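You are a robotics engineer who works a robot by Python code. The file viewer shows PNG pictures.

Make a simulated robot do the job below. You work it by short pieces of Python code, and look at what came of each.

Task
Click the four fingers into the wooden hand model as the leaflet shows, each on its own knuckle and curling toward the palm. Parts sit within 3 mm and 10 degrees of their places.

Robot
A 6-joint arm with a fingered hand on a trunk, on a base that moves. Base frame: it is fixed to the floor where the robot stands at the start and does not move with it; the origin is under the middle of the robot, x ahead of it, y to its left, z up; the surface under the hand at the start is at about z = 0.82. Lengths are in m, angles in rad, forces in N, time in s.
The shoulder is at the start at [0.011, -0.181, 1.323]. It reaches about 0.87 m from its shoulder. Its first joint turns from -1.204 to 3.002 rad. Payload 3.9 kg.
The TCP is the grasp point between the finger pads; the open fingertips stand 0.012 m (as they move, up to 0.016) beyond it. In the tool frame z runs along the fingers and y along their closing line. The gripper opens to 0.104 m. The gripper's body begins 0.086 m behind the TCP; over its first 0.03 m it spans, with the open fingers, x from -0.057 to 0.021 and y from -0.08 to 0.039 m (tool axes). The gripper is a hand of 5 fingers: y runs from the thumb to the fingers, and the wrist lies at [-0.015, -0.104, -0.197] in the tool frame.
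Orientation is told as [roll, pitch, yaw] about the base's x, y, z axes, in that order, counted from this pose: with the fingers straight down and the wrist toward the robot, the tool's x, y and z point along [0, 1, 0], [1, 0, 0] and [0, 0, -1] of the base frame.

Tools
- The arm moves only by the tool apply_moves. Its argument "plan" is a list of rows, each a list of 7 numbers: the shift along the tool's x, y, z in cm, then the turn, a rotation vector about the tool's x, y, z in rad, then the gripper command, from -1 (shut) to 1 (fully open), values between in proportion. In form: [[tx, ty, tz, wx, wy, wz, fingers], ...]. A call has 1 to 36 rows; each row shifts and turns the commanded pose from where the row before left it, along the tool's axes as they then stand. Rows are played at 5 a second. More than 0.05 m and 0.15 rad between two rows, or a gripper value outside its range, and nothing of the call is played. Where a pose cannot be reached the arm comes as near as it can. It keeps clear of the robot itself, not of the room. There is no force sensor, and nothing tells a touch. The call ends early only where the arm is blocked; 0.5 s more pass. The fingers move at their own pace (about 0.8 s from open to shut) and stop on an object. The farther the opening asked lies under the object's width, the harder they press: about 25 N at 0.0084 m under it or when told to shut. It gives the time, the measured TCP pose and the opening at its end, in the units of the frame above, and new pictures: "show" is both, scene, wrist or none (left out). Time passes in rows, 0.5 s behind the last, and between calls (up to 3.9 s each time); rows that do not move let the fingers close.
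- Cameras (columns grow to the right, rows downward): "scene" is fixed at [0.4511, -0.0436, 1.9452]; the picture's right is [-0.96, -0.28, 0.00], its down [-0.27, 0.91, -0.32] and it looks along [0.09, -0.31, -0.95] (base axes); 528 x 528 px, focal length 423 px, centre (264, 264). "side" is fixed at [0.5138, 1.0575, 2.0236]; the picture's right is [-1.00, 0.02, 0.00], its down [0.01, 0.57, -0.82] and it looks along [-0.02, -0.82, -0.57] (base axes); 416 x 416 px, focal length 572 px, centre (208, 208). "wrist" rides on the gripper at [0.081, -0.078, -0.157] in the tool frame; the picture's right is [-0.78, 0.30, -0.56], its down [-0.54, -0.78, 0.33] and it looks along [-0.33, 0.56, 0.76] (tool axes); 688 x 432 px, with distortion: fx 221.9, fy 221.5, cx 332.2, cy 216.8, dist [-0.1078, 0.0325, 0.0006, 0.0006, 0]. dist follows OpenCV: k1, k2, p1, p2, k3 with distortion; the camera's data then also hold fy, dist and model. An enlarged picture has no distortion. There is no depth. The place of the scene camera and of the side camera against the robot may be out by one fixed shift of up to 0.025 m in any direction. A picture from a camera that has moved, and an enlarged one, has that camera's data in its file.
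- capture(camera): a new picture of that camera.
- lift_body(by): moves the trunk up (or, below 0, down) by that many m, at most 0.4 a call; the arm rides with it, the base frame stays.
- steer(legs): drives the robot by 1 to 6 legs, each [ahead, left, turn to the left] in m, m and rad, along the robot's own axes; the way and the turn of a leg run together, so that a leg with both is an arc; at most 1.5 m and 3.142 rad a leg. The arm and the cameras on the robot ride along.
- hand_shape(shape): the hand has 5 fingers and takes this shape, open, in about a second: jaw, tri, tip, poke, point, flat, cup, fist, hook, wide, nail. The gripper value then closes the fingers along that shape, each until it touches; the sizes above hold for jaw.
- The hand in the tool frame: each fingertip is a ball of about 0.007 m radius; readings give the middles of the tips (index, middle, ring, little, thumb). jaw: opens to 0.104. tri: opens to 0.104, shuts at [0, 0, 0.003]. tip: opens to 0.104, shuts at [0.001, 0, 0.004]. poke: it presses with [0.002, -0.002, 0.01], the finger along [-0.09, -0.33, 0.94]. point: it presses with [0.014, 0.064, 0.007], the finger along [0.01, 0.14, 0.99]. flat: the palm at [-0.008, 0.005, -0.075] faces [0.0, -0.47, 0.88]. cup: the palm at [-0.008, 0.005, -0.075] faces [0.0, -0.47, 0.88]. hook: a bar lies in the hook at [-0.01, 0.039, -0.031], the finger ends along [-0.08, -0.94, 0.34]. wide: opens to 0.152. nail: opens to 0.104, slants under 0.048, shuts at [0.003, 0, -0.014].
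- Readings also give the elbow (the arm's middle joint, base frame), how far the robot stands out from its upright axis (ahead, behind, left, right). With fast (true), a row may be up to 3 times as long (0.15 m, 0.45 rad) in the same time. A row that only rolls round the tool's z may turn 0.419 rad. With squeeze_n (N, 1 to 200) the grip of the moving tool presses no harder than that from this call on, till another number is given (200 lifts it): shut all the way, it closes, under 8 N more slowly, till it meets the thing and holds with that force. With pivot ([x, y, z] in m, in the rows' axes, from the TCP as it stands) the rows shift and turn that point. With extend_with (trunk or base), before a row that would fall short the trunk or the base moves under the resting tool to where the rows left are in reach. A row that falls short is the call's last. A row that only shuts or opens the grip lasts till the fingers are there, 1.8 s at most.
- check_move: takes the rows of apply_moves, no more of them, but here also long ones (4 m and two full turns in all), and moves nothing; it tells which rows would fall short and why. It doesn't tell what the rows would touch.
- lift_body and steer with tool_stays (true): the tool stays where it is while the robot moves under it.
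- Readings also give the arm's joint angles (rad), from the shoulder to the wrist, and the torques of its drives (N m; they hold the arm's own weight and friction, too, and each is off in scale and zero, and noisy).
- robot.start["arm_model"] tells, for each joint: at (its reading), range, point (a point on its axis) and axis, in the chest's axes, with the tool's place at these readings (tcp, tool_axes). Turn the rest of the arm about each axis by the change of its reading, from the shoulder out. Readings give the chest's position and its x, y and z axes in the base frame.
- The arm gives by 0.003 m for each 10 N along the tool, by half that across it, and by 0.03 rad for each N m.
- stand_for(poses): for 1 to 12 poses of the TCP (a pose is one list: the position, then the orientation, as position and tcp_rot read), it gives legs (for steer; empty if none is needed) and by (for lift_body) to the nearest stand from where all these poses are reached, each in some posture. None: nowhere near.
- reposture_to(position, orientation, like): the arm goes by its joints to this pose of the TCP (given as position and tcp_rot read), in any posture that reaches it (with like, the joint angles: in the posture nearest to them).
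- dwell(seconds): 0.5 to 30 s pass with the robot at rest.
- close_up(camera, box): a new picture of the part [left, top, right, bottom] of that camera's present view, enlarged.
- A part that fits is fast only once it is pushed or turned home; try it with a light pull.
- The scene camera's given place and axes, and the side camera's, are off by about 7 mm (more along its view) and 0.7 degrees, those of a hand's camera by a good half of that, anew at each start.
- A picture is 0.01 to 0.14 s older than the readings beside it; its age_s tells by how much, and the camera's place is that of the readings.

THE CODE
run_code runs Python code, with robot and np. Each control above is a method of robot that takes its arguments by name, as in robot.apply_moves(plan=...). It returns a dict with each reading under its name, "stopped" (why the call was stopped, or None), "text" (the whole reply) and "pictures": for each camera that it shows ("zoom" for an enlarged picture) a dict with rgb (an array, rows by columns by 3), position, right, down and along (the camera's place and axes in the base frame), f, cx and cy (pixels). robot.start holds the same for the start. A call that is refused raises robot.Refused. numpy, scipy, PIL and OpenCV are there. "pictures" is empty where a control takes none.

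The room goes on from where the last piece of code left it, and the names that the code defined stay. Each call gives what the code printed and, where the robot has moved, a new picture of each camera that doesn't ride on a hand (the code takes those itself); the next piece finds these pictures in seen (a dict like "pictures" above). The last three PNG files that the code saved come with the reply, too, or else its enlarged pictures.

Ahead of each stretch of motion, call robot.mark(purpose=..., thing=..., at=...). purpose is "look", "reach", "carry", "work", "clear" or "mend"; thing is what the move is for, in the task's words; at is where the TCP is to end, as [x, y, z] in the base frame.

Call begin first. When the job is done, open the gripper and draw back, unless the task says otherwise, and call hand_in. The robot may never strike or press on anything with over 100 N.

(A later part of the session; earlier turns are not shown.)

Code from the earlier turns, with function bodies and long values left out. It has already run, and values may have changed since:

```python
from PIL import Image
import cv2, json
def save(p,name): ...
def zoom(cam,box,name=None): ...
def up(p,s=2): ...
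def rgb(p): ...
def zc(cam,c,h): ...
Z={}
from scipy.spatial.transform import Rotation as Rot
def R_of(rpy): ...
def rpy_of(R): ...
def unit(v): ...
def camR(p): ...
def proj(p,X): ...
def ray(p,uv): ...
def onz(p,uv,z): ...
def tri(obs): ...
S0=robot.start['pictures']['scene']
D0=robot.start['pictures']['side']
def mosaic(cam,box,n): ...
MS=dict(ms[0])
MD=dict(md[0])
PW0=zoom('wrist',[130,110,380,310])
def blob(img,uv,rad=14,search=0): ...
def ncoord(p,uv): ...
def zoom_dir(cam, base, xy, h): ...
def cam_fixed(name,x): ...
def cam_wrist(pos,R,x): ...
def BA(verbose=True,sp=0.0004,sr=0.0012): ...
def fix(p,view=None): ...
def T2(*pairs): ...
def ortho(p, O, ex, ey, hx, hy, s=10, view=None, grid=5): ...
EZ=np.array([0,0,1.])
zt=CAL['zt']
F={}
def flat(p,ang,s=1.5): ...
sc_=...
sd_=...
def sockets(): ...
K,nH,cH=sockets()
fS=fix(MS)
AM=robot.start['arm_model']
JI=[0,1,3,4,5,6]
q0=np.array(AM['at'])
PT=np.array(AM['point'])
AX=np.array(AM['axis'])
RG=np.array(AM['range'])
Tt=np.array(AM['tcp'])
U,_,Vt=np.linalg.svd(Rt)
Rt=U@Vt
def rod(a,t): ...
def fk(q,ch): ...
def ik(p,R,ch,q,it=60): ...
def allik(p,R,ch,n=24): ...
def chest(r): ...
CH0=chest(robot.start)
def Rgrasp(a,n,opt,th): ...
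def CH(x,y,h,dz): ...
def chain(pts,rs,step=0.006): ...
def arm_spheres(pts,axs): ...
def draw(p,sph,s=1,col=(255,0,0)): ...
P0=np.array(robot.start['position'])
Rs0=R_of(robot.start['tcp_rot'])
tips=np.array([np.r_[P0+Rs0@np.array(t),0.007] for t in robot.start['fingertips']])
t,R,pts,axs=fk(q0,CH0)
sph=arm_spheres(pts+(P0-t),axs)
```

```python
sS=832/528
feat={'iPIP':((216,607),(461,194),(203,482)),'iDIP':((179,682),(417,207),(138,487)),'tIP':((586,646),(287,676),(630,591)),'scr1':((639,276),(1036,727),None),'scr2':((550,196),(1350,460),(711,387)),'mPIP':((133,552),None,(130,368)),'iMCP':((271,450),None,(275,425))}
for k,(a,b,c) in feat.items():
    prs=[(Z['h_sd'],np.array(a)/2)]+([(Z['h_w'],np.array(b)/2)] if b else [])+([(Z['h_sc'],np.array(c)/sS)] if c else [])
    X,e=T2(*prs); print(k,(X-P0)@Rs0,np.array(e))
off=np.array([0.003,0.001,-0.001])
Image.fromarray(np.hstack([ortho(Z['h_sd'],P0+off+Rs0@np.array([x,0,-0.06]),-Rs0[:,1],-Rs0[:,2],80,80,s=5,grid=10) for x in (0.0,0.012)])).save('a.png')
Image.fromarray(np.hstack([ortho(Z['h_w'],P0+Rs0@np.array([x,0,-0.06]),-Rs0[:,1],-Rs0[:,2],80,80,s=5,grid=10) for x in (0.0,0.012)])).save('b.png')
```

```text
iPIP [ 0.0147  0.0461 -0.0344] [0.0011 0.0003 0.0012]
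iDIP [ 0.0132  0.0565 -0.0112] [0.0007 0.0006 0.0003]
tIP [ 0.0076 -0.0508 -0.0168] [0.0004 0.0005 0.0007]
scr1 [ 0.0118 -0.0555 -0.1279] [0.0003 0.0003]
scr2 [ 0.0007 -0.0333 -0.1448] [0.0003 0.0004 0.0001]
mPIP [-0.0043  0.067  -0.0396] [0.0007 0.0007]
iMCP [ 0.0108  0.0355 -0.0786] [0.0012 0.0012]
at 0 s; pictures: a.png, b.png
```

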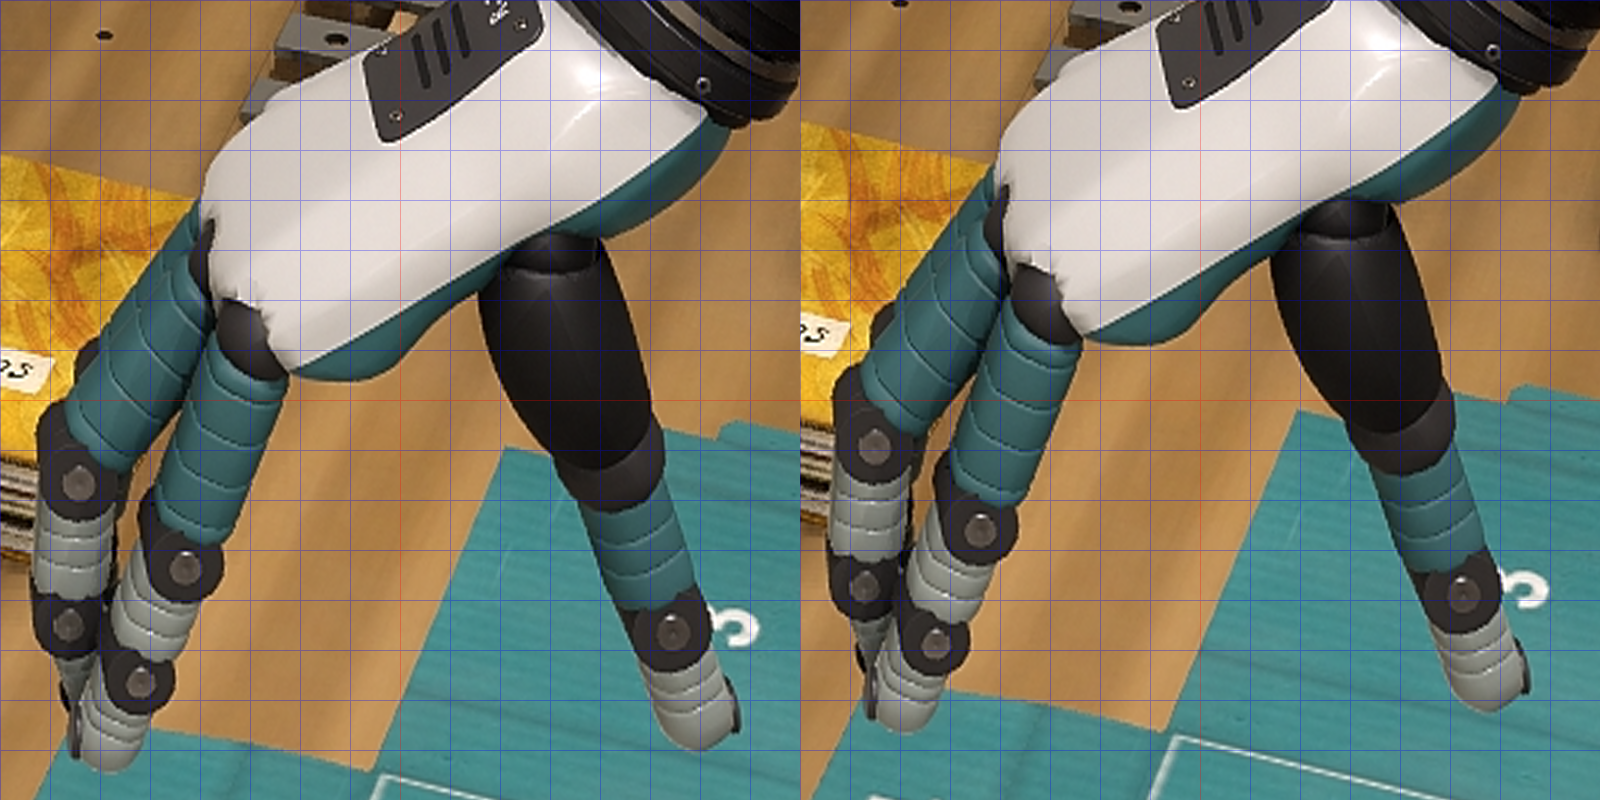

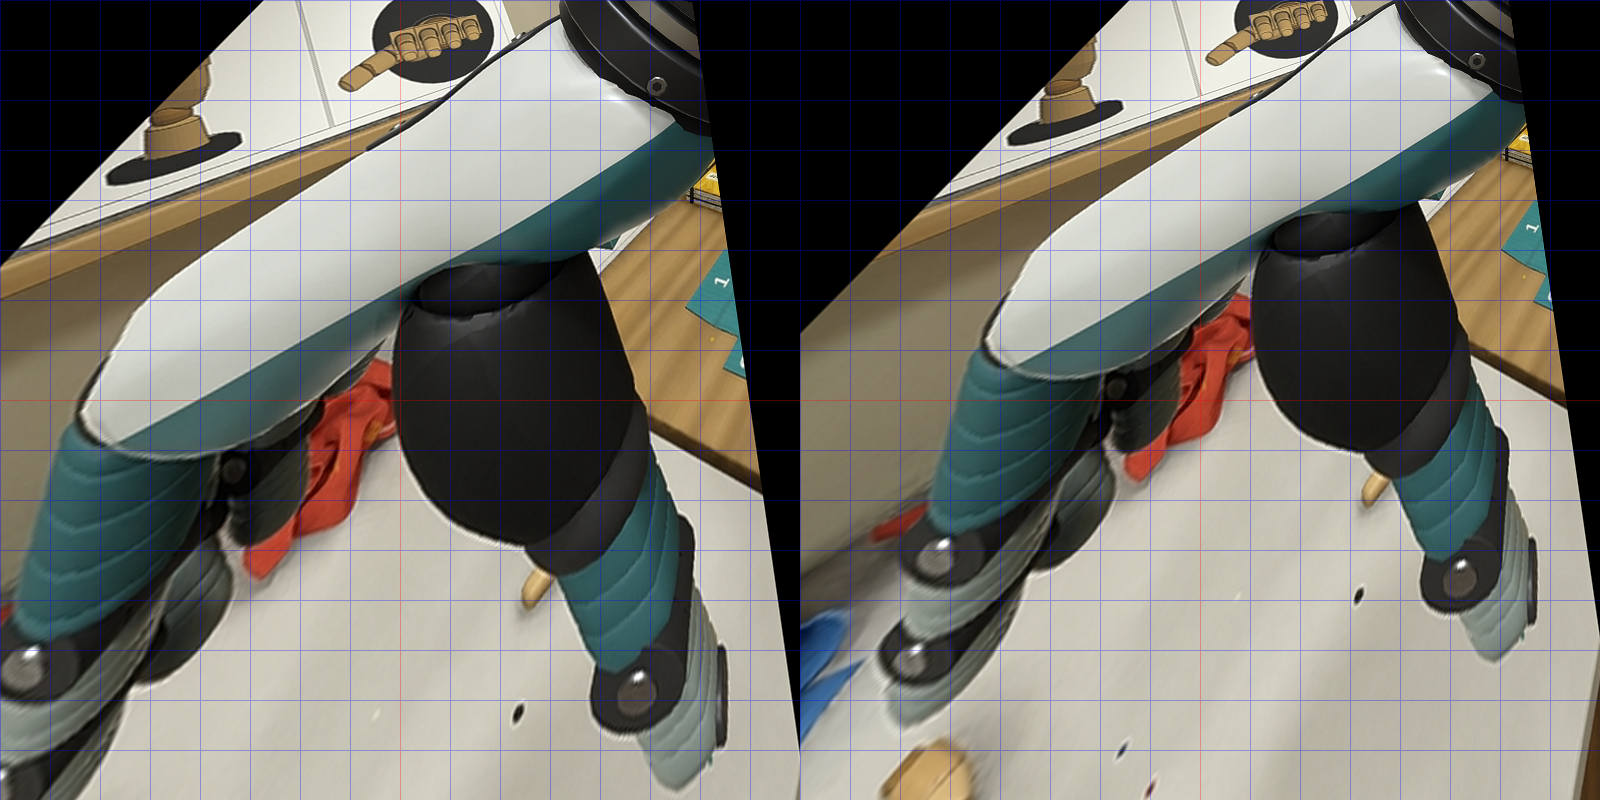

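```python
import time
AXn=np.array([unit(a) if np.linalg.norm(a)>0 else a for a in AX])
KX=[np.array([[0,-a[2],a[1]],[a[2],0,-a[0]],[-a[1],a[0],0]]) for a in AXn]
def bfk(Q):
    N=len(Q); R=np.tile(np.eye(3),(N,1,1)); t=np.zeros((N,3)); pts=[];axs=[]
    for j in JI:
        pts.append(R@PT[j]+t); axs.append(R@AXn[j]); d=Q[:,j]-q0[j]
        Rj=np.eye(3)+np.sin(d)[:,None,None]*KX[j]+(1-np.cos(d))[:,None,None]*(KX[j]@KX[j])
        t=t+np.einsum('nij,nj->ni',R,PT[j]-Rj@PT[j]); R=R@Rj
    return R@Tt+t,R@Rt,np.stack(pts,1),np.stack(axs,1)
def bik(P,Rr,Q,it=30,lim=True):
    Q=Q.copy()
    for i in range(it+1):
        t,Rc,pts,axs=bfk(Q); e=np.hstack([P-t,0.3*Rot.from_matrix(Rr@Rc.transpose(0,2,1)).as_rotvec()])
        J=np.concatenate([np.cross(axs,t[:,None]-pts),0.3*axs],2).transpose(0,2,1)
        if i==it: break
        d=np.einsum('nji,nj->ni',J,np.linalg.solve(J@J.transpose(0,2,1)+1e-5*np.eye(6),e[...,None])[...,0])
        d*=np.minimum(1,0.5/np.abs(d).max(1))[:,None]; Q[:,JI]+=d
        if lim: Q=np.clip(Q,RG[:,0],RG[:,1])
        else: Q[:,[4,6]]=(Q[:,[4,6]]+np.pi)%(2*np.pi)-np.pi
    return Q,np.linalg.norm(e,axis=1),np.linalg.svd(J,compute_uv=False)[:,-1]
MC=(K['idx']+K['little'])/2; MC[2]=0; eu=-nH; ev=-cH
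def uv2w(u,v): return MC+u*eu+v*ev
def w2uv(P): P=np.atleast_2d(P)-MC; return np.column_stack([P@eu,P@ev,P[:,2]])
SEED=np.array([[0.3,0.6,0,1.4,j5,j6,j7] for j5 in (-2.2,-0.7,0.7,2.2) for j6 in (-1.1,1.1) for j7 in (-1.5,1.5)])
def solve_many(p,R,chs):
    n=len(SEED); P=np.repeat([(p-c[0])@c[1] for c in chs],n,0); Rr=np.repeat([c[1].T@R for c in chs],n,0)
    Q,e,sv=bik(P,Rr,np.tile(SEED,(len(chs),1)),25,lim=False)
    mg=np.minimum(Q-RG[:,0],RG[:,1]-Q)[:,JI].min(1); ok=(e<1e-4)&(mg>0)
    out=[]
    for i in range(len(chs)):
        s=[]
        for j in range(i*n,i*n+n):
            if ok[j] and not any(np.abs(Q[j]-o[0]).max()<0.02 for o in s): s.append((Q[j],mg[j],sv[j]))
        out.append(s)
    return out
def pick(k,opt,th,d=0.018): return F[k]['O']+d*F[k]['a'],Rgrasp(F[k]['a'],EZ,opt,np.radians(th))
def ins(k,opt,th,d=0.02): return K[k]+d*EZ,Rgrasp(EZ,nH,opt,np.radians(th))
stands=[(u,v,h,dz) for u in (-0.58,-0.49) for v in (0.0,0.1,0.2,0.3,0.4,0.5) for h in (-0.38,0,0.4) for dz in (0,-0.1,-0.2)]
chs=[CH(*uv2w(u,v)[:2],h,dz) for u,v,h,dz in stands]
poses={'C2':pick('C',2,10),'D2':pick('D',2,10),'B2':pick('B',2,10),'A2':pick('A',2,20),'A1':pick('A',1,25),'I2':ins('ring',2,10),'I1':ins('mid',1,25)}
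t0=time.time(); SOL={k:solve_many(*v,chs) for k,v in poses.items()}; print(time.time()-t0); print(w2uv([0,0,0]))
for i,s in enumerate(stands):
    row=''
    for k in poses:
        g={sg:max([min(m,sv*10) for q,m,sv in SOL[k][i] if np.sign(q[5])==sg],default=0) for sg in (1,-1)}
        row+=' %s %s/%s'%(k,*[('%.2f'%g[sg])[1:] if g[sg]>0.03 else ' - ' for sg in (1,-1)])
    print('%5.2f %4.1f %5.2f %4.1f'%s,row)
```

```text
-0.58  0.3 -0.38 -0.1  C2 .33/.16 D2 .41/.26 B2  - / -  A2  - / -  A1  - / -  I2 .93/.65 I1 .16/.30
-0.58  0.3 -0.38 -0.2  C2 .19/.14 D2 .31/.11 B2  - / -  A2  - / -  A1  - / -  I2 .93/.54 I1 .07/.28
-0.58  0.3  0.00  0.0  C2 .06/.53 D2 .37/.74 B2  - / -  A2  - / -  A1  - / -  I2  - /.22 I1  - /.34
-0.58  0.3  0.00 -0.1  C2  - /.29 D2 .10/.48 B2  - / -  A2  - / -  A1 .05/.29 I2  - / -  I1  - /.39
-0.58  0.3  0.00 -0.2  C2  - /.07 D2  - /.30 B2  - /.47 A2  - / -  A1 .25/.10 I2  - / -  I1 .32/.22
-0.58  0.3  0.40  0.0  C2  - /.35 D2 .06/.41 B2  - / -  A2  - / -  A1  - / -  I2  - / -  I1  - / - 
-0.58  0.3  0.40 -0.1  C2 .25/.10 D2  - / -  B2 .31/.44 A2  - / -  A1  - / -  I2  - / -  I1  - / - 
-0.58  0.3  0.40 -0.2  C2 .24/ -  D2  - / -  B2 .16/ -  A2  - / -  A1  - / -  I2  - / -  I1  - / - 
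-0.58  0.4 -0.38  0.0  C2 .26/.35 D2 .66/.55 B2  - / -  A2  - / -  A1  - / -  I2 .80/.22 I1 .04/.63
-0.58  0.4 -0.38 -0.1  C2 .21/.34 D2 .57/.40 B2  - / -  A2  - / -  A1  - / -  I2 .90/.52 I1  - /.66
-0.58  0.4 -0.38 -0.2  C2 .21/.33 D2 .38/.18 B2  - / -  A2  - / -  A1  - / -  I2 .83/.65 I1  - /.58
-0.58  0.4  0.00  0.0  C2  - /.61 D2 .59/.76 B2  - / -  A2  - / -  A1  - / -  I2  - /.13 I1  - / - 
-0.58  0.4  0.00 -0.1  C2  - /.33 D2 .31/.51 B2  - / -  A2  - / -  A1  - / -  I2  - / -  I1  - / - 
-0.58  0.4  0.00 -0.2  C2 .07/.10 D2  - / -  B2  - / -  A2  - / -  A1  - / -  I2  - / -  I1  - / - 
-0.58  0.4  0.40  0.0  C2 .26/.54 D2  - / -  B2  - / -  A2  - / -  A1  - / -  I2  - / -  I1  - / - 
-0.58  0.4  0.40 -0.1  C2  - / -  D2  - / -  B2 .08/.17 A2  - / -  A1  - / -  I2  - / -  I1  - / - 
-0.58  0.4  0.40 -0.2  C2  - / -  D2  - / -  B2 .12/ -  A2  - / -  A1  - / -  I2  - / -  I1  - / - 
-0.58  0.5 -0.38  0.0  C2 .13/.22 D2 .80/.67 B2  - / -  A2  - / -  A1  - / -  I2 .16/ -  I1  - /.64
-0.58  0.5 -0.38 -0.1  C2 .03/.52 D2 .63/.49 B2  - / -  A2  - / -  A1  - / -  I2 .56/.28 I1  - /.81
-0.58  0.5 -0.38 -0.2  C2  - /.45 D2 .46/.32 B2  - / -  A2  - / -  A1  - / -  I2 .62/.52 I1 .11/.69
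-0.58  0.5  0.00  0.0  C2  - /.73 D2 .83/.74 B2  - / -  A2  - / -  A1  - / -  I2 .25/ -  I1  - / - 
-0.58  0.5  0.00 -0.1  C2  - /.44 D2  - / -  B2  - / -  A2  - / -  A1  - / -  I2  - / -  I1  - / - 
-0.58  0.5  0.00 -0.2  C2 .26/.32 D2  - / -  B2  - / -  A2  - / -  A1  - / -  I2  - / -  I1  - / - 
-0.58  0.5  0.40  0.0  C2 .50/.52 D2  - / -  B2  - / -  A2  - / -  A1  - / -  I2  - / -  I1  - / - 
-0.58  0.5  0.40 -0.1  C2  - / -  D2  - / -  B2  - / -  A2  - / -  A1  - / -  I2  - / -  I1  - / - 
-0.58  0.5  0.40 -0.2  C2  - / -  D2  - / -  B2  - / -  A2  - / -  A1  - / -  I2  - / -  I1  - / - 
-0.49  0.0 -0.38  0.0  C2  - / -  D2  - / -  B2  - / -  A2  - / -  A1 .18/.53 I2 .22/ -  I1  - / - 
-0.49  0.0 -0.38 -0.1  C2  - / -  D2  - / -  B2 .16/ -  A2  - /.06 A1 .20/.57 I2 .23/ -  I1  - / - 
-0.49  0.0 -0.38 -0.2  C2  - / -  D2  - / -  B2 .13/ -  A2  - / -  A1 .27/.48 I2 .24/ -  I1  - / - 
-0.49  0.0  0.00  0.0  C2 .12/ -  D2  - / -  B2 .28/.36 A2  - /.07 A1  - /.81 I2 .22/.26 I1  - / - 
-0.49  0.0  0.00 -0.1  C2 .05/ -  D2  - / -  B2 .26/.36 A2  - / -  A1 .30/.42 I2 .11/.04 I1  - / - 
-0.49  0.0  0.00 -0.2  C2  - / -  D2  - / -  B2 .05/.21 A2  - / -  A1  - / -  I2 .06/ -  I1  - / - 
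-0.49  0.0  0.40  0.0  C2 .06/.22 D2  - /.17 B2  - /.42 A2 .15/ -  A1  - / -  I2 .06/.40 I1 .19/.14
-0.49  0.0  0.40 -0.1  C2  - / -  D2  - /.09 B2  - /.14 A2 .13/.12 A1  - / -  I2  - / -  I1  - /.06
-0.49  0.0  0.40 -0.2  C2  - / -  D2 .08/ -  B2 .15/ -  A2  - / -  A1  - / -  I2  - / -  I1  - / - 
-0.49  0.1 -0.38  0.0  C2  - / -  D2  - / -  B2  - / -  A2  - / -  A1 .51/.77 I2 .56/.34 I1  - / - 
-0.49  0.1 -0.38 -0.1  C2  - / -  D2  - / -  B2 .32/.17 A2 .05/.19 A1 .49/.86 I2 .49/.17 I1  - / - 
-0.49  0.1 -0.38 -0.2  C2  - / -  D2  - / -  B2 .31/.14 A2  - / -  A1 .49/.64 I2 .35/.05 I1  - / - 
-0.49  0.1  0.00  0.0  C2 .27/.10 D2 .09/ -  B2 .09/.52 A2  - /.17 A1 .06/.62 I2 .20/.26 I1 .13/ - 
-0.49  0.1  0.00 -0.1  C2 .06/.05 D2 .06/ -  B2 .04/.41 A2  - / -  A1  - / -  I2  - /.21 I1  - / - 
-0.49  0.1  0.00 -0.2  C2  - / -  D2  - / -  B2 .03/.20 A2 .11/ -  A1  - / -  I2  - / -  I1  - / - 
-0.49  0.1  0.40  0.0  C2  - /.17 D2 .14/.41 B2  - /.46 A2 .37/.04 A1  - / -  I2  - / -  I1 .04/.32
-0.49  0.1  0.40 -0.1  C2  - / -  D2 .29/.23 B2 .13/.19 A2  - / -  A1  - / -  I2  - / -  I1  - /.16
-0.49  0.1  0.40 -0.2  C2  - / -  D2 .21/.06 B2 .47/.22 A2  - / -  A1  - / -  I2  - / -  I1  - / - 
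-0.49  0.2 -0.38  0.0  C2 .10/ -  D2 .17/ -  B2  - / -  A2  - / -  A1 .59/.81 I2 .73/.40 I1 .19/ - 
-0.49  0.2 -0.38 -0.1  C2  - / -  D2 .11/ -  B2 .21/.33 A2  - / -  A1 .79/.02 I2 .60/.21 I1 .09/ - 
-0.49  0.2 -0.38 -0.2  C2  - / -  D2 .09/ -  B2 .20/.32 A2  - /.13 A1 .77/.83 I2 .47/.09 I1  - / - 
-0.49  0.2  0.00  0.0  C2 .24/.27 D2 .15/.31 B2  - /.70 A2  - / -  A1 .34/.33 I2  - / -  I1 .11/.36
-0.49  0.2  0.00 -0.1  C2  - /.20 D2  - /.27 B2  - /.45 A2  - /.07 A1  - / -  I2  - / -  I1  - /.22
-0.49  0.2  0.00 -0.2  C2  - / -  D2  - /.05 B2  - /.22 A2 .08/ -  A1  - / -  I2  - / -  I1  - /.09
-0.49  0.2  0.40  0.0  C2  - /.16 D2 .34/.38 B2 .16/.61 A2 .41/ -  A1  - / -  I2  - / -  I1  - / - 
-0.49  0.2  0.40 -0.1  C2  - /.06 D2 .23/.09 B2 .36/.19 A2  - / -  A1  - / -  I2  - / -  I1  - / - 
-0.49  0.2  0.40 -0.2  C2 .21/.09 D2  - / -  B2  - / -  A2  - / -  A1  - / -  I2  - / -  I1  - / - 
-0.49  0.3 -0.38  0.0  C2 .32/.14 D2 .45/.25 B2  - / -  A2  - / -  A1  - / -  I2 .92/.33 I1 .26/.31
-0.49  0.3 -0.38 -0.1  C2 .26/.08 D2 .37/.20 B2 .07/.49 A2  - / -  A1 .56/.65 I2 .51/.33 I1 .08/.24
-0.49  0.3 -0.38 -0.2  C2 .05/.04 D2 .17/ -  B2 .03/.50 A2  - / -  A1 .71/.71 I2  - / -  I1  - /.20
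-0.49  0.3  0.00  0.0  C2  - /.42 D2 .18/.47 B2  - /.68 A2  - / -  A1 .34/.32 I2  - / -  I1  - /.23
-0.49  0.3  0.00 -0.1  C2  - /.16 D2  - /.19 B2  - /.55 A2  - / -  A1  - / -  I2  - / -  I1  - /.11
-0.49  0.3  0.00 -0.2  C2  - / -  D2 .16/ -  B2 .15/.31 A2  - /.12 A1  - / -  I2  - / -  I1  - / - 
-0.49  0.3  0.40  0.0  C2 .09/.24 D2  - /.21 B2 .39/.63 A2  - / -  A1 .13/ -  I2  - / -  I1  - / - 
-0.49  0.3  0.40 -0.1  C2 .32/.06 D2  - / -  B2  - / -  A2 .18/ -  A1  - / -  I2  - / -  I1  - / - 
-0.49  0.3  0.40 -0.2  C2  - / -  D2  - / -  B2  - / -  A2  - / -  A1  - / -  I2  - / -  I1  - / - 
-0.49  0.4 -0.38  0.0  C2 .18/.33 D2 .68/.60 B2  - / -  A2  - / -  A1  - / -  I2 .81/ -  I1  - /.61
-0.49  0.4 -0.38 -0.1  C2 .15/.32 D2 .42/.40 B2  - / -  A2  - / -  A1  - / -  I2 .20/.32 I1  - /.37
-0.49  0.4 -0.38 -0.2  C2  - /.22 D2 .20/.21 B2  - /.52 A2  - / -  A1  - / -  I2  - / -  I1  - /.24
-0.49  0.4  0.00  0.0  C2  - /.46 D2 .45/.49 B2  - /.25 A2  - / -  A1  - / -  I2  - / -  I1  - / - 
-0.49  0.4  0.00 -0.1  C2  - /.17 D2  - / -  B2  - /.71 A2  - / -  A1  - / -  I2  - / -  I1  - / - 
-0.49  0.4  0.00 -0.2  C2 .19/ -  D2  - / -  B2 .14/.49 A2  - / -  A1 .08/ -  I2  - / -  I1  - / - 
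-0.49  0.4  0.40  0.0  C2 .39/.32 D2  - / -  B2 .49/.48 A2  - / -  A1  - / -  I2  - / -  I1  - / - 
-0.49  0.4  0.40 -0.1  C2  - / -  D2  - / -  B2  - / -  A2  - / -  A1  - / -  I2  - / -  I1  - / - 
-0.49  0.4  0.40 -0.2  C2  - / -  D2  - / -  B2  - / -  A2  - / -  A1  - / -  I2  - / -  I1  - / - 
-0.49  0.5 -0.38  0.0  C2  - /.54 D2 .86/.74 B2  - / -  A2  - / -  A1  - / -  I2 .59/ -  I1  - /.36
-0.49  0.5 -0.38 -0.1  C2  - /.48 D2 .61/.55 B2  - / -  A2  - / -  A1  - / -  I2 .39/.22 I1  - /.26
-0.49  0.5 -0.38 -0.2  C2  - /.24 D2 .41/.39 B2  - / -  A2  - / -  A1  - / -  I2  - / -  I1  - / - 
-0.49  0.5  0.00  0.0  C2  - /.58 D2 .43/.21 B2  - / -  A2  - / -  A1  - / -  I2  - / -  I1  - / - 
-0.49  0.5  0.00 -0.1  C2 .23/.33 D2  - / -  B2  - /.18 A2  - / -  A1  - / -  I2  - / -  I1  - / - 
-0.49  0.5  0.00 -0.2  C2 .15/ -  D2  - / -  B2 .09/.45 A2  - / -  A1  - / -  I2  - / -  I1  - / - 
-0.49  0.5  0.40  0.0  C2  - / -  D2  - / -  B2  - / -  A2  - / -  A1  - / -  I2  - / -  I1  - / - 
-0.49  0.5  0.40 -0.1  C2  - / -  D2  - / -  B2 .13/ -  A2  - / -  A1  - / -  I2  - / -  I1  - / - 
-0.49  0.5  0.40 -0.2  C2  - / -  D2  - / -  B2  - / -  A2  - / -  A1  - / -  I2  - / -  I1  - / -
at 0 s; pictures: none, as the robot has not moved
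```

```python
ims=[zoom('scene',[20,60,108,148]),zoom('side',[60,10,130,80]),zoom('scene',[230,90,318,178]),zoom('side',[130,100,200,170])]
Image.fromarray(np.vstack([np.hstack([rgb(ims[0]),cv2.resize(rgb(ims[1]),(528,528))]),np.hstack([rgb(ims[2]),cv2.resize(rgb(ims[3]),(528,528))])])).save('a.png')
SH=ims
im2=[zoom('scene',[280,352,456,528]),zoom('side',[276,200,416,340]),zoom('side',[276,276,416,416])]
Image.fromarray(np.hstack([cv2.resize(rgb(a),(528,528)) for a in im2])).save('b.png')
sH=832/528
for n,a,b in (('thumb tip',(735,474),(1515-832,205)),('thumb pin2',(651,512),(1465-832,262)),('thumb j1',(545,455),(1385-832,270))):
    X,e=T2((Z['scH'],np.array(a)/sH),(Z['sdH'],np.array(b)/2)); print(n,w2uv(X),e[0])
for k in 'ABCD': print(k,w2uv(F[k]['O']),F[k]['a']@eu,F[k]['a']@ev)
print(w2uv([[0.7369,-0.2725,1.1638],[0.583,-0.6723,1.15],[0.8737,-0.324,1.42],[0.6785,-0.4978,0.83],[0.6594,-0.5394,0.82],[0.7656,-0.2961,0.83],[0.3233,-0.5643,0.8],[0.662,-0.694,0.8],[0.443,0.022,.8]]))
```

```text
thumb tip [[-0.0802 -0.0292  0.9609]] 0.0009881793595177938
thumb pin2 [[-0.0716 -0.0142  0.9518]] 5.431489064652913e-06
thumb j1 [[-0.0486 -0.0121  0.9443]] 0.002516178942100613
A [[ 0.0494 -0.3203  0.8249]] -0.45724066231068516 0.8893430028564264
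B [[ 0.1846 -0.0703  0.8249]] -0.9712565782504319 -0.23803499575747866
C [[0.0553 0.1119 0.8249]] -0.9897940553865724 -0.14250518559478045
D [[-0.098   0.2305  0.8249]] 0.6506204346087174 -0.7594030880037053
[[ 0.1938  0.0638  1.1638]
 [ 0.1994 -0.3645  1.15  ]
 [ 0.3399  0.0668  1.42  ]
 [ 0.2233 -0.1671  0.83  ]
 [ 0.221  -0.2128  0.82  ]
 [ 0.2292  0.0526  0.83  ]
 [-0.0818 -0.3608  0.8   ]
 [ 0.2808 -0.3553  0.8   ]
 [-0.1885  0.228   0.8   ]]
at 0 s; pictures: a.png, b.png
```

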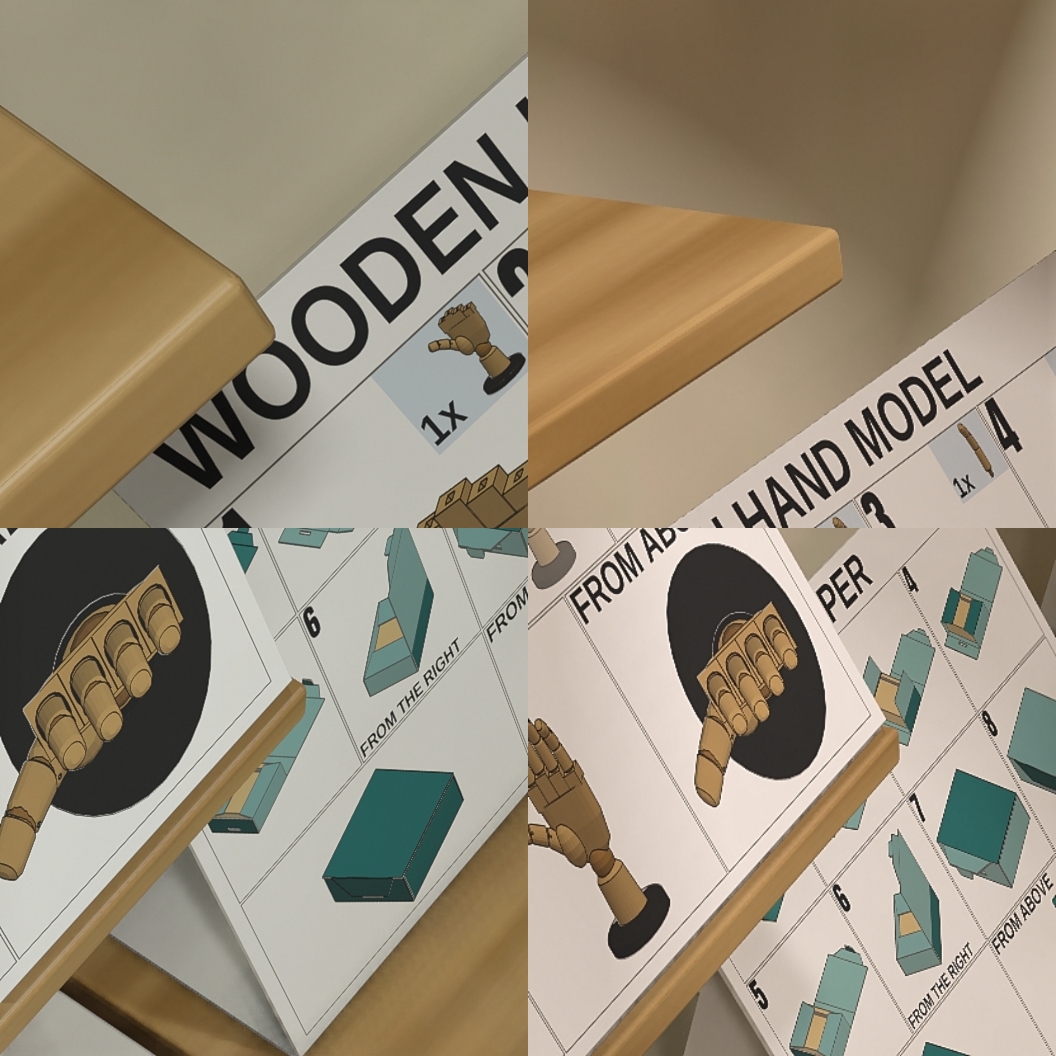

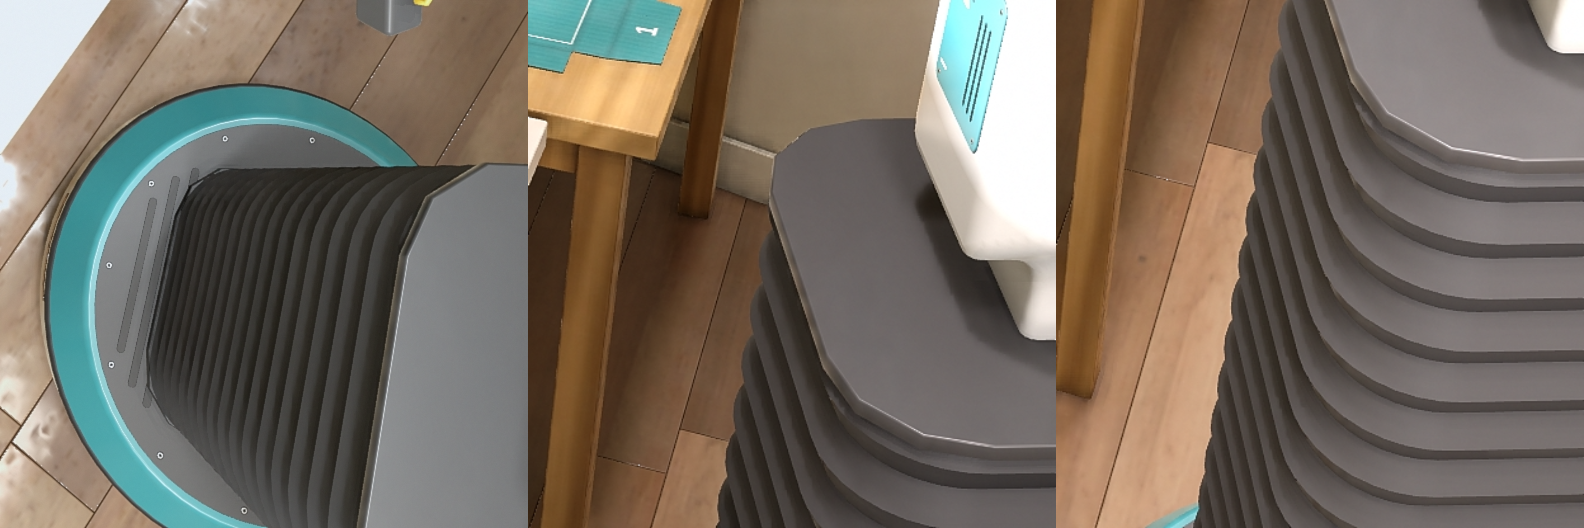

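```python
s2=416/528
for n,i,a,b in (('upper top',0,(240,275),(835-528,230)),('upper low',0,(275,335),(842-528,282)),('lower top',2,(297,679-528),(893-528,727-528)),('lower low',2,(307,718-528),(899-528,765-528))):
    X,e=T2((SH[i],a),(SH[i+1],np.array(b)*s2)); print(n,w2uv(X),e[0])
X,e=T2((im2[0],(406,255)),(im2[1],np.array((769-528,205))*s2)); print('platform',X,e)
X,e=T2((im2[0],(432,200)),(im2[1],np.array((777-528,155))*s2)); print('platform',X,e)
fq=fix(im2[0]); print(onz(fq,(485,165),X[2]),onz(fq,(365,527),X[2]))
print(w2uv(onz(fix(MD),(170,250),zt)),w2uv(onz(fix(MD),(100,280),zt)),w2uv(onz(fix(MD),(320,10),zt)))
print('leg',w2uv(onz(fix(MD),(1110,1143),0)),w2uv(onz(fix(PW0),(125/2,388/2),0)))
Image.fromarray(up(zoom('scene',[350,330,528,528]),1.5)).save('a.png')
```

```text
upper top [[0.2073 0.0481 1.5772]] 0.00012534945193312455
upper low [[0.2068 0.0489 1.5612]] 0.00039154001420333513
lower top [[ 0.1997 -0.3627  1.1566]] 0.001058310099093839
lower low [[ 0.1956 -0.3624  1.1383]] 0.0005604082637850359
platform [ 0.1513 -0.0873  1.0827] [np.float64(0.0019351231734238022), np.float64(0.001935123173423826)]
platform [ 0.1427 -0.1237  1.0966] [np.float64(0.0007389384622001143), np.float64(0.0007389384622001202)]
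[ 0.1142 -0.1542  1.0966] [0.1522 0.068  1.0966]
[[ 0.3873 -0.0871  0.8164]] [[ 0.4108 -0.0492  0.8164]] [[ 0.4204 -0.3338  0.8164]]
leg [[-0.1511 -0.2961  0.    ]] [[-0.1586  0.582   0.    ]]
at 0 s; pictures: a.png
```

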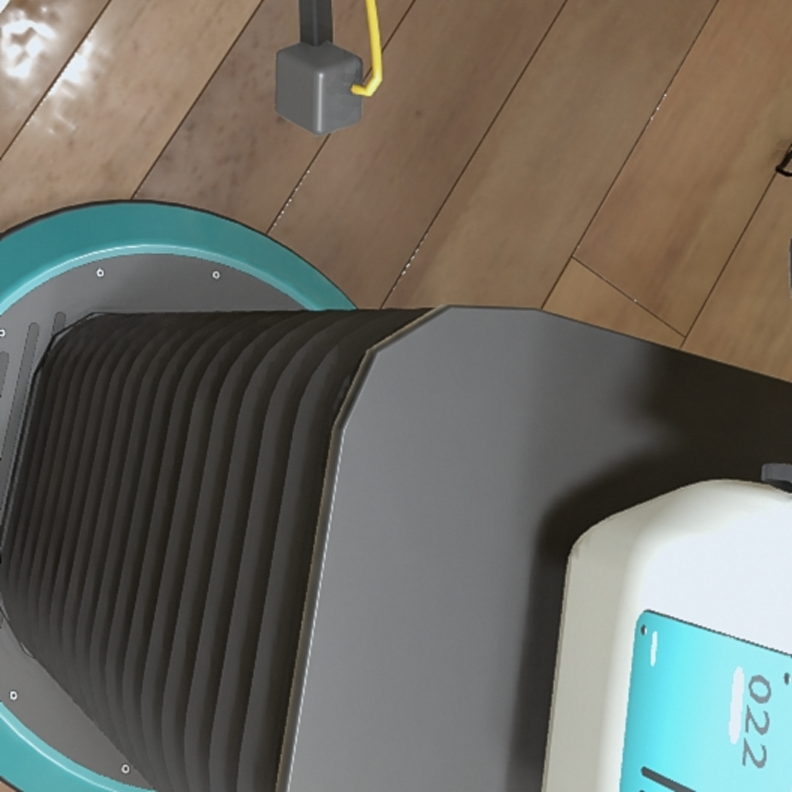

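```python
def sdbox(P,lo,hi):
    lo,hi=np.array(lo),np.array(hi); d=np.maximum(lo-P,P-hi); return np.linalg.norm(np.maximum(d,0),axis=-1)+np.minimum(d.max(-1),0)
def sdcap(P,a,b,r):
    a,b=np.array(a,float),np.array(b,float); t=np.clip((P-a)@(b-a)/((b-a)@(b-a)),0,1); return np.linalg.norm(P-a-t[...,None]*(b-a),axis=-1)-r
# finger centre lines in (a,c): shoulder, joint1, joint2, tip centre
FL={'A':[(0.003,0),(0.038,0),(0.0655,0.0085),(0.079,0.0185)],'B':[(0.003,0),(0.025,0),(0.043,0.0058),(0.0515,0.0115)],'C':[(0.003,0),(0.0325,0),(0.0555,0.0073),(0.0665,0.0152)]}; FL['D']=FL['C']
FR=[0.0088,0.0083,0.0078,0.0072]
KU={k:w2uv(K[k])[0] for k in K}; PART={'idx':'C','mid':'A','ring':'D','little':'B'}
def sd_room(U):
    return np.minimum.reduce([sdbox(U,(-0.19,-1.3,0.7),(0.6,0.8,zt)),sdbox(U,(0.192,-0.37,1.135),(0.6,0.6,1.19)),
        np.maximum(np.maximum(-( (U[...,0]-0.192)*0.87-(U[...,2]-1.16)*0.49),1.14-U[...,2]),np.maximum(U[...,1]-0.08,-0.38-U[...,1])),
        sdbox(U,(0.2,0.04,1.555),(0.6,0.9,1.7)),0.42-U[...,0],sdbox(U,(0.215,-0.34,0.8),(0.42,-0.08,0.875)),sdbox(U,(0.225,-0.06,0.8),(0.42,0.12,0.875)),
        sdbox(U,(0.15,-0.8,0.8),(0.6,-0.39,1.1)),sdbox(U,(0.0,-0.8,0.8),(0.2,-0.58,0.85))])
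def sd_model(U,placed=()):
    ds=[sdbox(U,(KU[k][0]-0.0105,-0.012,0.95),(KU[k][0]+0.0105,0.012,KU[k][2])) for k in KU]
    ds+=[sdbox(U,(-0.042,-0.015,0.89),(0.042,0.015,0.966)),sdcap(U,(0,0,0.8),(0,0,0.88),0.026),sdcap(U,(-0.028,-0.008,0.915),(-0.05,-0.014,0.943),0.013),sdcap(U,(-0.05,-0.014,0.943),(-0.082,-0.03,0.961),0.0105),
         np.maximum(np.linalg.norm(U[...,:2],axis=-1)-0.058,U[...,2]-0.829)]
    for k in placed:
        L=FL[PART[k]]
        for i in range(3): ds.append(sdcap(U,KU[k]+(0,-L[i][1],L[i][0]),KU[k]+(0,-L[i+1][1],L[i+1][0]),FR[i]))
    return np.minimum.reduce(ds)
def toU(P): P=P-MC; return np.stack([P@eu,P@ev,P[...,2]],-1)
def hand_model():
    S=[]
    for x in (0.007,-0.004,-0.015,-0.026,-0.037,-0.044):
        S.append(chain([(x,0.019,-0.084),(x,-0.012,-0.102),(x*0.8-0.003,-0.04,-0.118)],[0.0135,0.014,0.018],0.008))
    S.append(chain([(0,-0.027,-0.093),(0,-0.029,-0.068),(0,-0.030,-0.047),(0,-0.024,-0.017),(0,-0.0155,0.003)],[0.011,0.0145,0.011,0.008,0.007]))
    S.append(chain([(0.008,0.031,-0.078),(0.007,0.034,-0.034),(0.006,0.025,-0.011),(0.006,0.0155,0.004)],[0.0095,0.0085,0.0075,0.007]))
    S.append(chain([(-0.011,0.036,-0.085),(-0.011,0.046,-0.037),(-0.011,0.028,-0.009),(-0.011,0.0155,0.004)],[0.0095,0.0085,0.0075,0.007]))
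    S.append(chain([(-0.03,0.032,-0.083),(-0.029,0.062,-0.042),(-0.028,0.06,0)],[0.0095,0.0085,0.007]))
    S.append(chain([(-0.047,0.022,-0.085),(-0.045,0.05,-0.05),(-0.043,0.057,-0.019)],[0.0095,0.0085,0.007]))
    S.append(chain([(0.01,-0.078,-0.162),(0.07,-0.085,-0.168)],[0.009,0.009],0.012)); S.append([[0.085,-0.085,-0.167,0.024]])
    return np.vstack(S)
HM=hand_model()
def barm(pts,axs):
    w=pts[:,4]; a6=axs[:,4]; a5=axs[:,3]; a7=axs[:,5]; f=w-a6*0.0617
    L=[(w+a7*0.085,0.031),(w+a7*0.055,0.034),(w+a7*0.028,0.04),(w,0.048),(w-a6*0.035,0.047),(w-a6*0.07,0.045),(f-a5*0.04,0.042),(f-a5*0.08,0.036),(f-a5*0.12,0.034),(f-a5*0.16,0.034),(pts[:,3],0.042),((pts[:,3]+pts[:,2])/2,0.045),(pts[:,2],0.06),(pts[:,2]*.75+pts[:,1]*.25,0.048),(pts[:,2]*.5+pts[:,1]*.5,0.045)]
    return np.stack([a for a,r in L],1),np.array([r for a,r in L])
def clear(Q,cp,cR,placed=(),hand=False):
    # cp,cR: chest pos (N,3), rot (N,3,3)
    t,R,pts,axs=bfk(Q); S,r=barm(pts,axs)
    if hand:
        h=HM[::3]; h=np.vstack([h,HM[-1:]]); S=np.concatenate([S,t[:,None]+np.einsum('nij,kj->nki',R,h[:,:3])],1); r=np.r_[r,h[:,3]]
    slf=np.minimum(sdbox(S,(-0.15,-0.14,-1.2),(0.16,0.14,-0.25))-0.022,sdbox(S,(-0.1,-0.09,-0.25),(0.08,0.09,0.4))-0.025)-r
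    U=toU(cp[:,None]+np.einsum('nij,nkj->nki',cR,S))
    return slf.min(1),(sd_room(U)-r).min(1),(sd_model(U,placed)-r).min(1)
def rate(p,R,chs,placed=()):
    n=len(SEED); cp=np.repeat([c[0] for c in chs],n,0); cR=np.repeat([c[1] for c in chs],n,0)
    Q,e,sv=bik(np.einsum('ni,nij->nj',p-cp,cR),cR.transpose(0,2,1)@R,np.tile(SEED,(len(chs),1)),22,lim=False)
    mg=np.minimum(Q-RG[:,0],RG[:,1]-Q)[:,JI].min(1); ok=(e<1e-4)&(mg>0); idx=np.where(ok)[0]
    out=[[] for c in chs]
    if len(idx)==0: return out
    a,b,c=clear(Q[idx],cp[idx],cR[idx],placed)
    for m,j in enumerate(idx):
        s=out[j//n]
        if not any(np.abs(Q[j]-o['q']).max()<0.02 for o in s):
            s.append(dict(q=Q[j],mg=mg[j],sv=sv[j],cl=(a[m],b[m],c[m]),sc=min(mg[j],sv[j]*8,a[m]*12,b[m]*15,c[m]*20)))
    return out
stands=[(u,v,h,dz) for u in (-0.6,-0.52,-0.45) for v in (0.0,0.1,0.2,0.3,0.4,0.5) for h in (-0.9,-0.65,-0.38,-0.1,0.2) for dz in (0,-0.08,-0.16,-0.24) if np.hypot(u+0.158,v-0.582)>0.34]
chs=[CH(*uv2w(u,v)[:2],h,dz) for u,v,h,dz in stands]
PL={'C2':(),'D2':('idx','mid'),'B2':('idx','mid','ring'),'A2':('idx',),'A1':('idx',),'I2':(),'I1':()}
t0=time.time(); SOL={k:rate(*v,chs,PL[k]) for k,v in poses.items()}; print(time.time()-t0)
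def best(k,i,sg): 
    s=[o for o in SOL[k][i] if np.sign(o['q'][5])==sg]; return max(s,key=lambda o:o['sc']) if s else dict(sc=-1,q=np.zeros(7),cl=(0,0,0),sv=0)
for ks in (('C2','I2'),('D2','I2'),('B2','I2'),('B2',),('A2',),('A1','I1'),('A1',),('I1',)):
  for sg in (1,-1):
    sc=[min(best(k,i,sg)['sc'] for k in ks) for i in range(len(stands))]
    for i in np.argsort(sc)[::-1][:2]: print(ks,sg,stands[i],round(sc[i],2),[best(k,i,sg)['q'][JI].round(2) for k in ks],np.round(best(ks[0],i,sg)['cl'],3))
```

```text
15.938270092010498
('C2', 'I2') 1 (-0.6, 0.2, -0.1, 0) 0.35 [array([ 0.72,  0.04,  0.82,  2.51,  1.48, -1.36]), array([-0.1 ,  0.67,  1.53, -0.93,  0.4 ,  0.08])] [0.041 0.076 0.09 ]
('C2', 'I2') 1 (-0.6, 0.3, -0.38, -0.08) 0.34 [array([ 0.79, -0.06,  0.95,  2.47,  1.5 , -1.65]), array([ 0.32,  0.6 ,  1.32, -1.29,  0.83,  0.38])] [0.047 0.078 0.09 ]
('C2', 'I2') -1 (-0.6, 0.5, -0.38, -0.16) 0.43 [array([ 0.86,  0.12,  0.84, -0.52, -1.41,  1.42]), array([ 0.62,  0.97,  1.15,  2.02, -1.12, -2.57])] [0.073 0.078 0.09 ]
('C2', 'I2') -1 (-0.6, 0.5, -0.38, -0.24) 0.43 [array([ 0.94,  0.12,  0.96, -0.51, -1.58,  1.31]), array([ 0.74,  1.01,  1.22,  1.94, -1.16, -2.38])] [0.078 0.059 0.09 ]
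('D2', 'I2') 1 (-0.52, 0.4, -0.38, 0) 0.7 [array([ 0.14,  0.39,  1.38, -2.15,  1.2 ,  2.29]), array([ 0.04,  0.76,  1.21, -0.78,  0.89, -0.07])] [0.066 0.102 0.048]
('D2', 'I2') 1 (-0.6, 0.4, -0.38, -0.08) 0.64 [array([ 0.42,  0.37,  1.26, -2.23,  1.36,  2.36]), array([ 0.4 ,  0.72,  1.04, -1.08,  0.99,  0.18])] [0.066 0.102 0.045]
('D2', 'I2') -1 (-0.6, 0.5, -0.38, -0.16) 0.37 [array([ 0.48,  0.47,  1.62,  0.99, -1.63, -0.47]), array([ 0.62,  0.97,  1.15,  2.02, -1.12, -2.57])] [0.094 0.102 0.09 ]
('D2', 'I2') -1 (-0.6, 0.4, -0.38, -0.16) 0.28 [array([ 0.47,  0.18,  1.74,  0.71, -1.72, -0.41]), array([ 0.4 ,  0.95,  1.59,  1.88, -0.83, -2.3 ])] [0.025 0.102 0.09 ]
('B2', 'I2') 1 (-0.6, 0.0, 0.2, -0.24) 0.15 [array([ 1.05,  0.44,  0.9 ,  2.71,  1.78, -1.68]), array([ 0.19,  1.4 ,  2.21, -2.61,  0.69,  2.66])] [0.115 0.039 0.008]
('B2', 'I2') 1 (-0.52, 0.0, -0.1, -0.16) 0.12 [array([ 0.89,  0.05,  1.03,  2.52,  1.72, -1.67]), array([ 0.16,  0.45,  2.23, -2.52,  0.87,  1.67])] [0.066 0.038 0.006]
('B2', 'I2') -1 (-0.52, 0.3, -0.38, -0.24) 0.32 [array([ 1.12,  0.09,  0.61, -0.53, -1.38,  1.32]), array([-0.32,  2.06,  1.82, -2.18, -0.49,  2.56])] [0.084 0.075 0.016]
('B2', 'I2') -1 (-0.45, 0.4, -0.65, -0.24) 0.32 [array([ 1.16, -0.01,  0.54, -0.51, -1.26,  1.18]), array([ 0.4 ,  1.01,  1.98,  1.89, -0.87, -2.02])] [0.075 0.075 0.016]
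('B2',) 1 (-0.52, 0.2, 0.2, -0.24) 0.31 [array([-0.79,  2.22,  1.26, -1.52,  1.02, -1.03])] [0.152 0.023 0.016]
('B2',) 1 (-0.45, 0.2, 0.2, -0.24) 0.31 [array([-0.5 ,  2.  ,  1.59, -1.85,  1.25, -0.85])] [0.167 0.027 0.016]
('B2',) -1 (-0.52, 0.4, -0.1, -0.16) 0.32 [array([ 0.82,  0.58,  0.73, -0.18, -1.26,  1.32])] [0.121 0.075 0.016]
('B2',) -1 (-0.45, 0.3, -0.38, -0.08) 0.32 [array([ 0.7 ,  0.1 ,  0.88, -0.52, -1.26,  1.42])] [0.045 0.075 0.016]
('A2',) 1 (-0.52, 0.1, 0.2, -0.24) 0.36 [array([-0.69,  1.94,  1.14, -1.43,  1.64, -0.13])] [0.171 0.045 0.118]
('A2',) 1 (-0.45, 0.2, 0.2, 0) 0.35 [array([-0.06,  1.07,  0.82, -2.51,  1.61, -0.37])] [0.162 0.046 0.118]
('A2',) -1 (-0.45, 0.2, -0.1, 0) 0.29 [array([ 0.52,  0.52,  0.65, -0.14, -1.66,  2.71])] [0.105 0.087 0.053]
('A2',) -1 (-0.45, 0.2, -0.38, -0.08) 0.28 [array([ 0.83,  0.26,  0.56, -0.47, -1.73,  2.56])] [0.087 0.087 0.022]
('A1', 'I1') 1 (-0.6, 0.2, -0.1, -0.08) 0.34 [array([ 0.4 ,  0.92,  0.63, -1.84,  0.68,  1.83]), array([ 0.18,  0.34,  2.17,  2.51,  1.56, -1.07])] [0.149 0.101 0.196]
('A1', 'I1') 1 (-0.6, 0.2, -0.1, -0.16) 0.25 [array([ 0.34,  1.07,  0.86, -1.89,  0.81,  2.07]), array([ 0.34,  0.4 ,  2.26,  2.58,  1.76, -1.21])] [0.162 0.101 0.196]
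('A1', 'I1') -1 (-0.52, 0.3, -0.1, -0.08) 0.31 [array([-0.02,  1.13,  1.07,  1.38, -0.59, -0.92]), array([-0.17,  0.39,  2.2 , -0.69, -1.41,  2.36])] [0.167 0.101 0.148]
('A1', 'I1') -1 (-0.6, 0.3, -0.1, -0.24) 0.28 [array([ 0.66,  1.07,  0.88,  1.02, -1.07, -0.99]), array([ 0.45,  0.42,  2.1 , -0.52, -1.69,  1.94])] [0.163 0.101 0.144]
('A1',) 1 (-0.52, 0.2, -0.38, -0.16) 0.71 [array([ 0.48,  0.83,  1.09, -2.16,  0.98,  2.1 ])] [0.141 0.101 0.196]
('A1',) 1 (-0.52, 0.2, -0.38, -0.24) 0.7 [array([ 0.57,  0.9 ,  1.19, -2.17,  1.15,  2.19])] [0.149 0.101 0.196]
('A1',) -1 (-0.6, 0.0, -0.1, -0.08) 0.89 [array([ 0.28,  0.48,  1.46,  0.26, -1.02, -0.35])] [0.09  0.101 0.14 ]
('A1',) -1 (-0.52, 0.0, -0.1, 0) 0.86 [array([-0.01,  0.46,  1.56,  0.17, -0.83, -0.23])] [0.081 0.101 0.143]
('I1',) 1 (-0.6, 0.2, -0.1, 0) 0.42 [array([ 0.07,  0.27,  2.03,  2.41,  1.37, -0.92])] [0.035 0.201 0.089]
('I1',) 1 (-0.6, 0.1, 0.2, 0) 0.36 [array([ 0.  ,  0.33,  2.11,  2.3 ,  1.65, -0.79])] [0.05  0.201 0.089]
('I1',) -1 (-0.6, 0.5, -0.38, -0.08) 0.83 [array([ 0.28,  0.52,  1.59, -0.33, -0.94,  2.17])] [0.099 0.17  0.089]
('I1',) -1 (-0.6, 0.5, -0.38, -0.16) 0.8 [array([ 0.4 ,  0.58,  1.71, -0.21, -1.14,  2.04])] [0.109 0.158 0.089]
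at 0 s; pictures: none, as the robot has not moved
```

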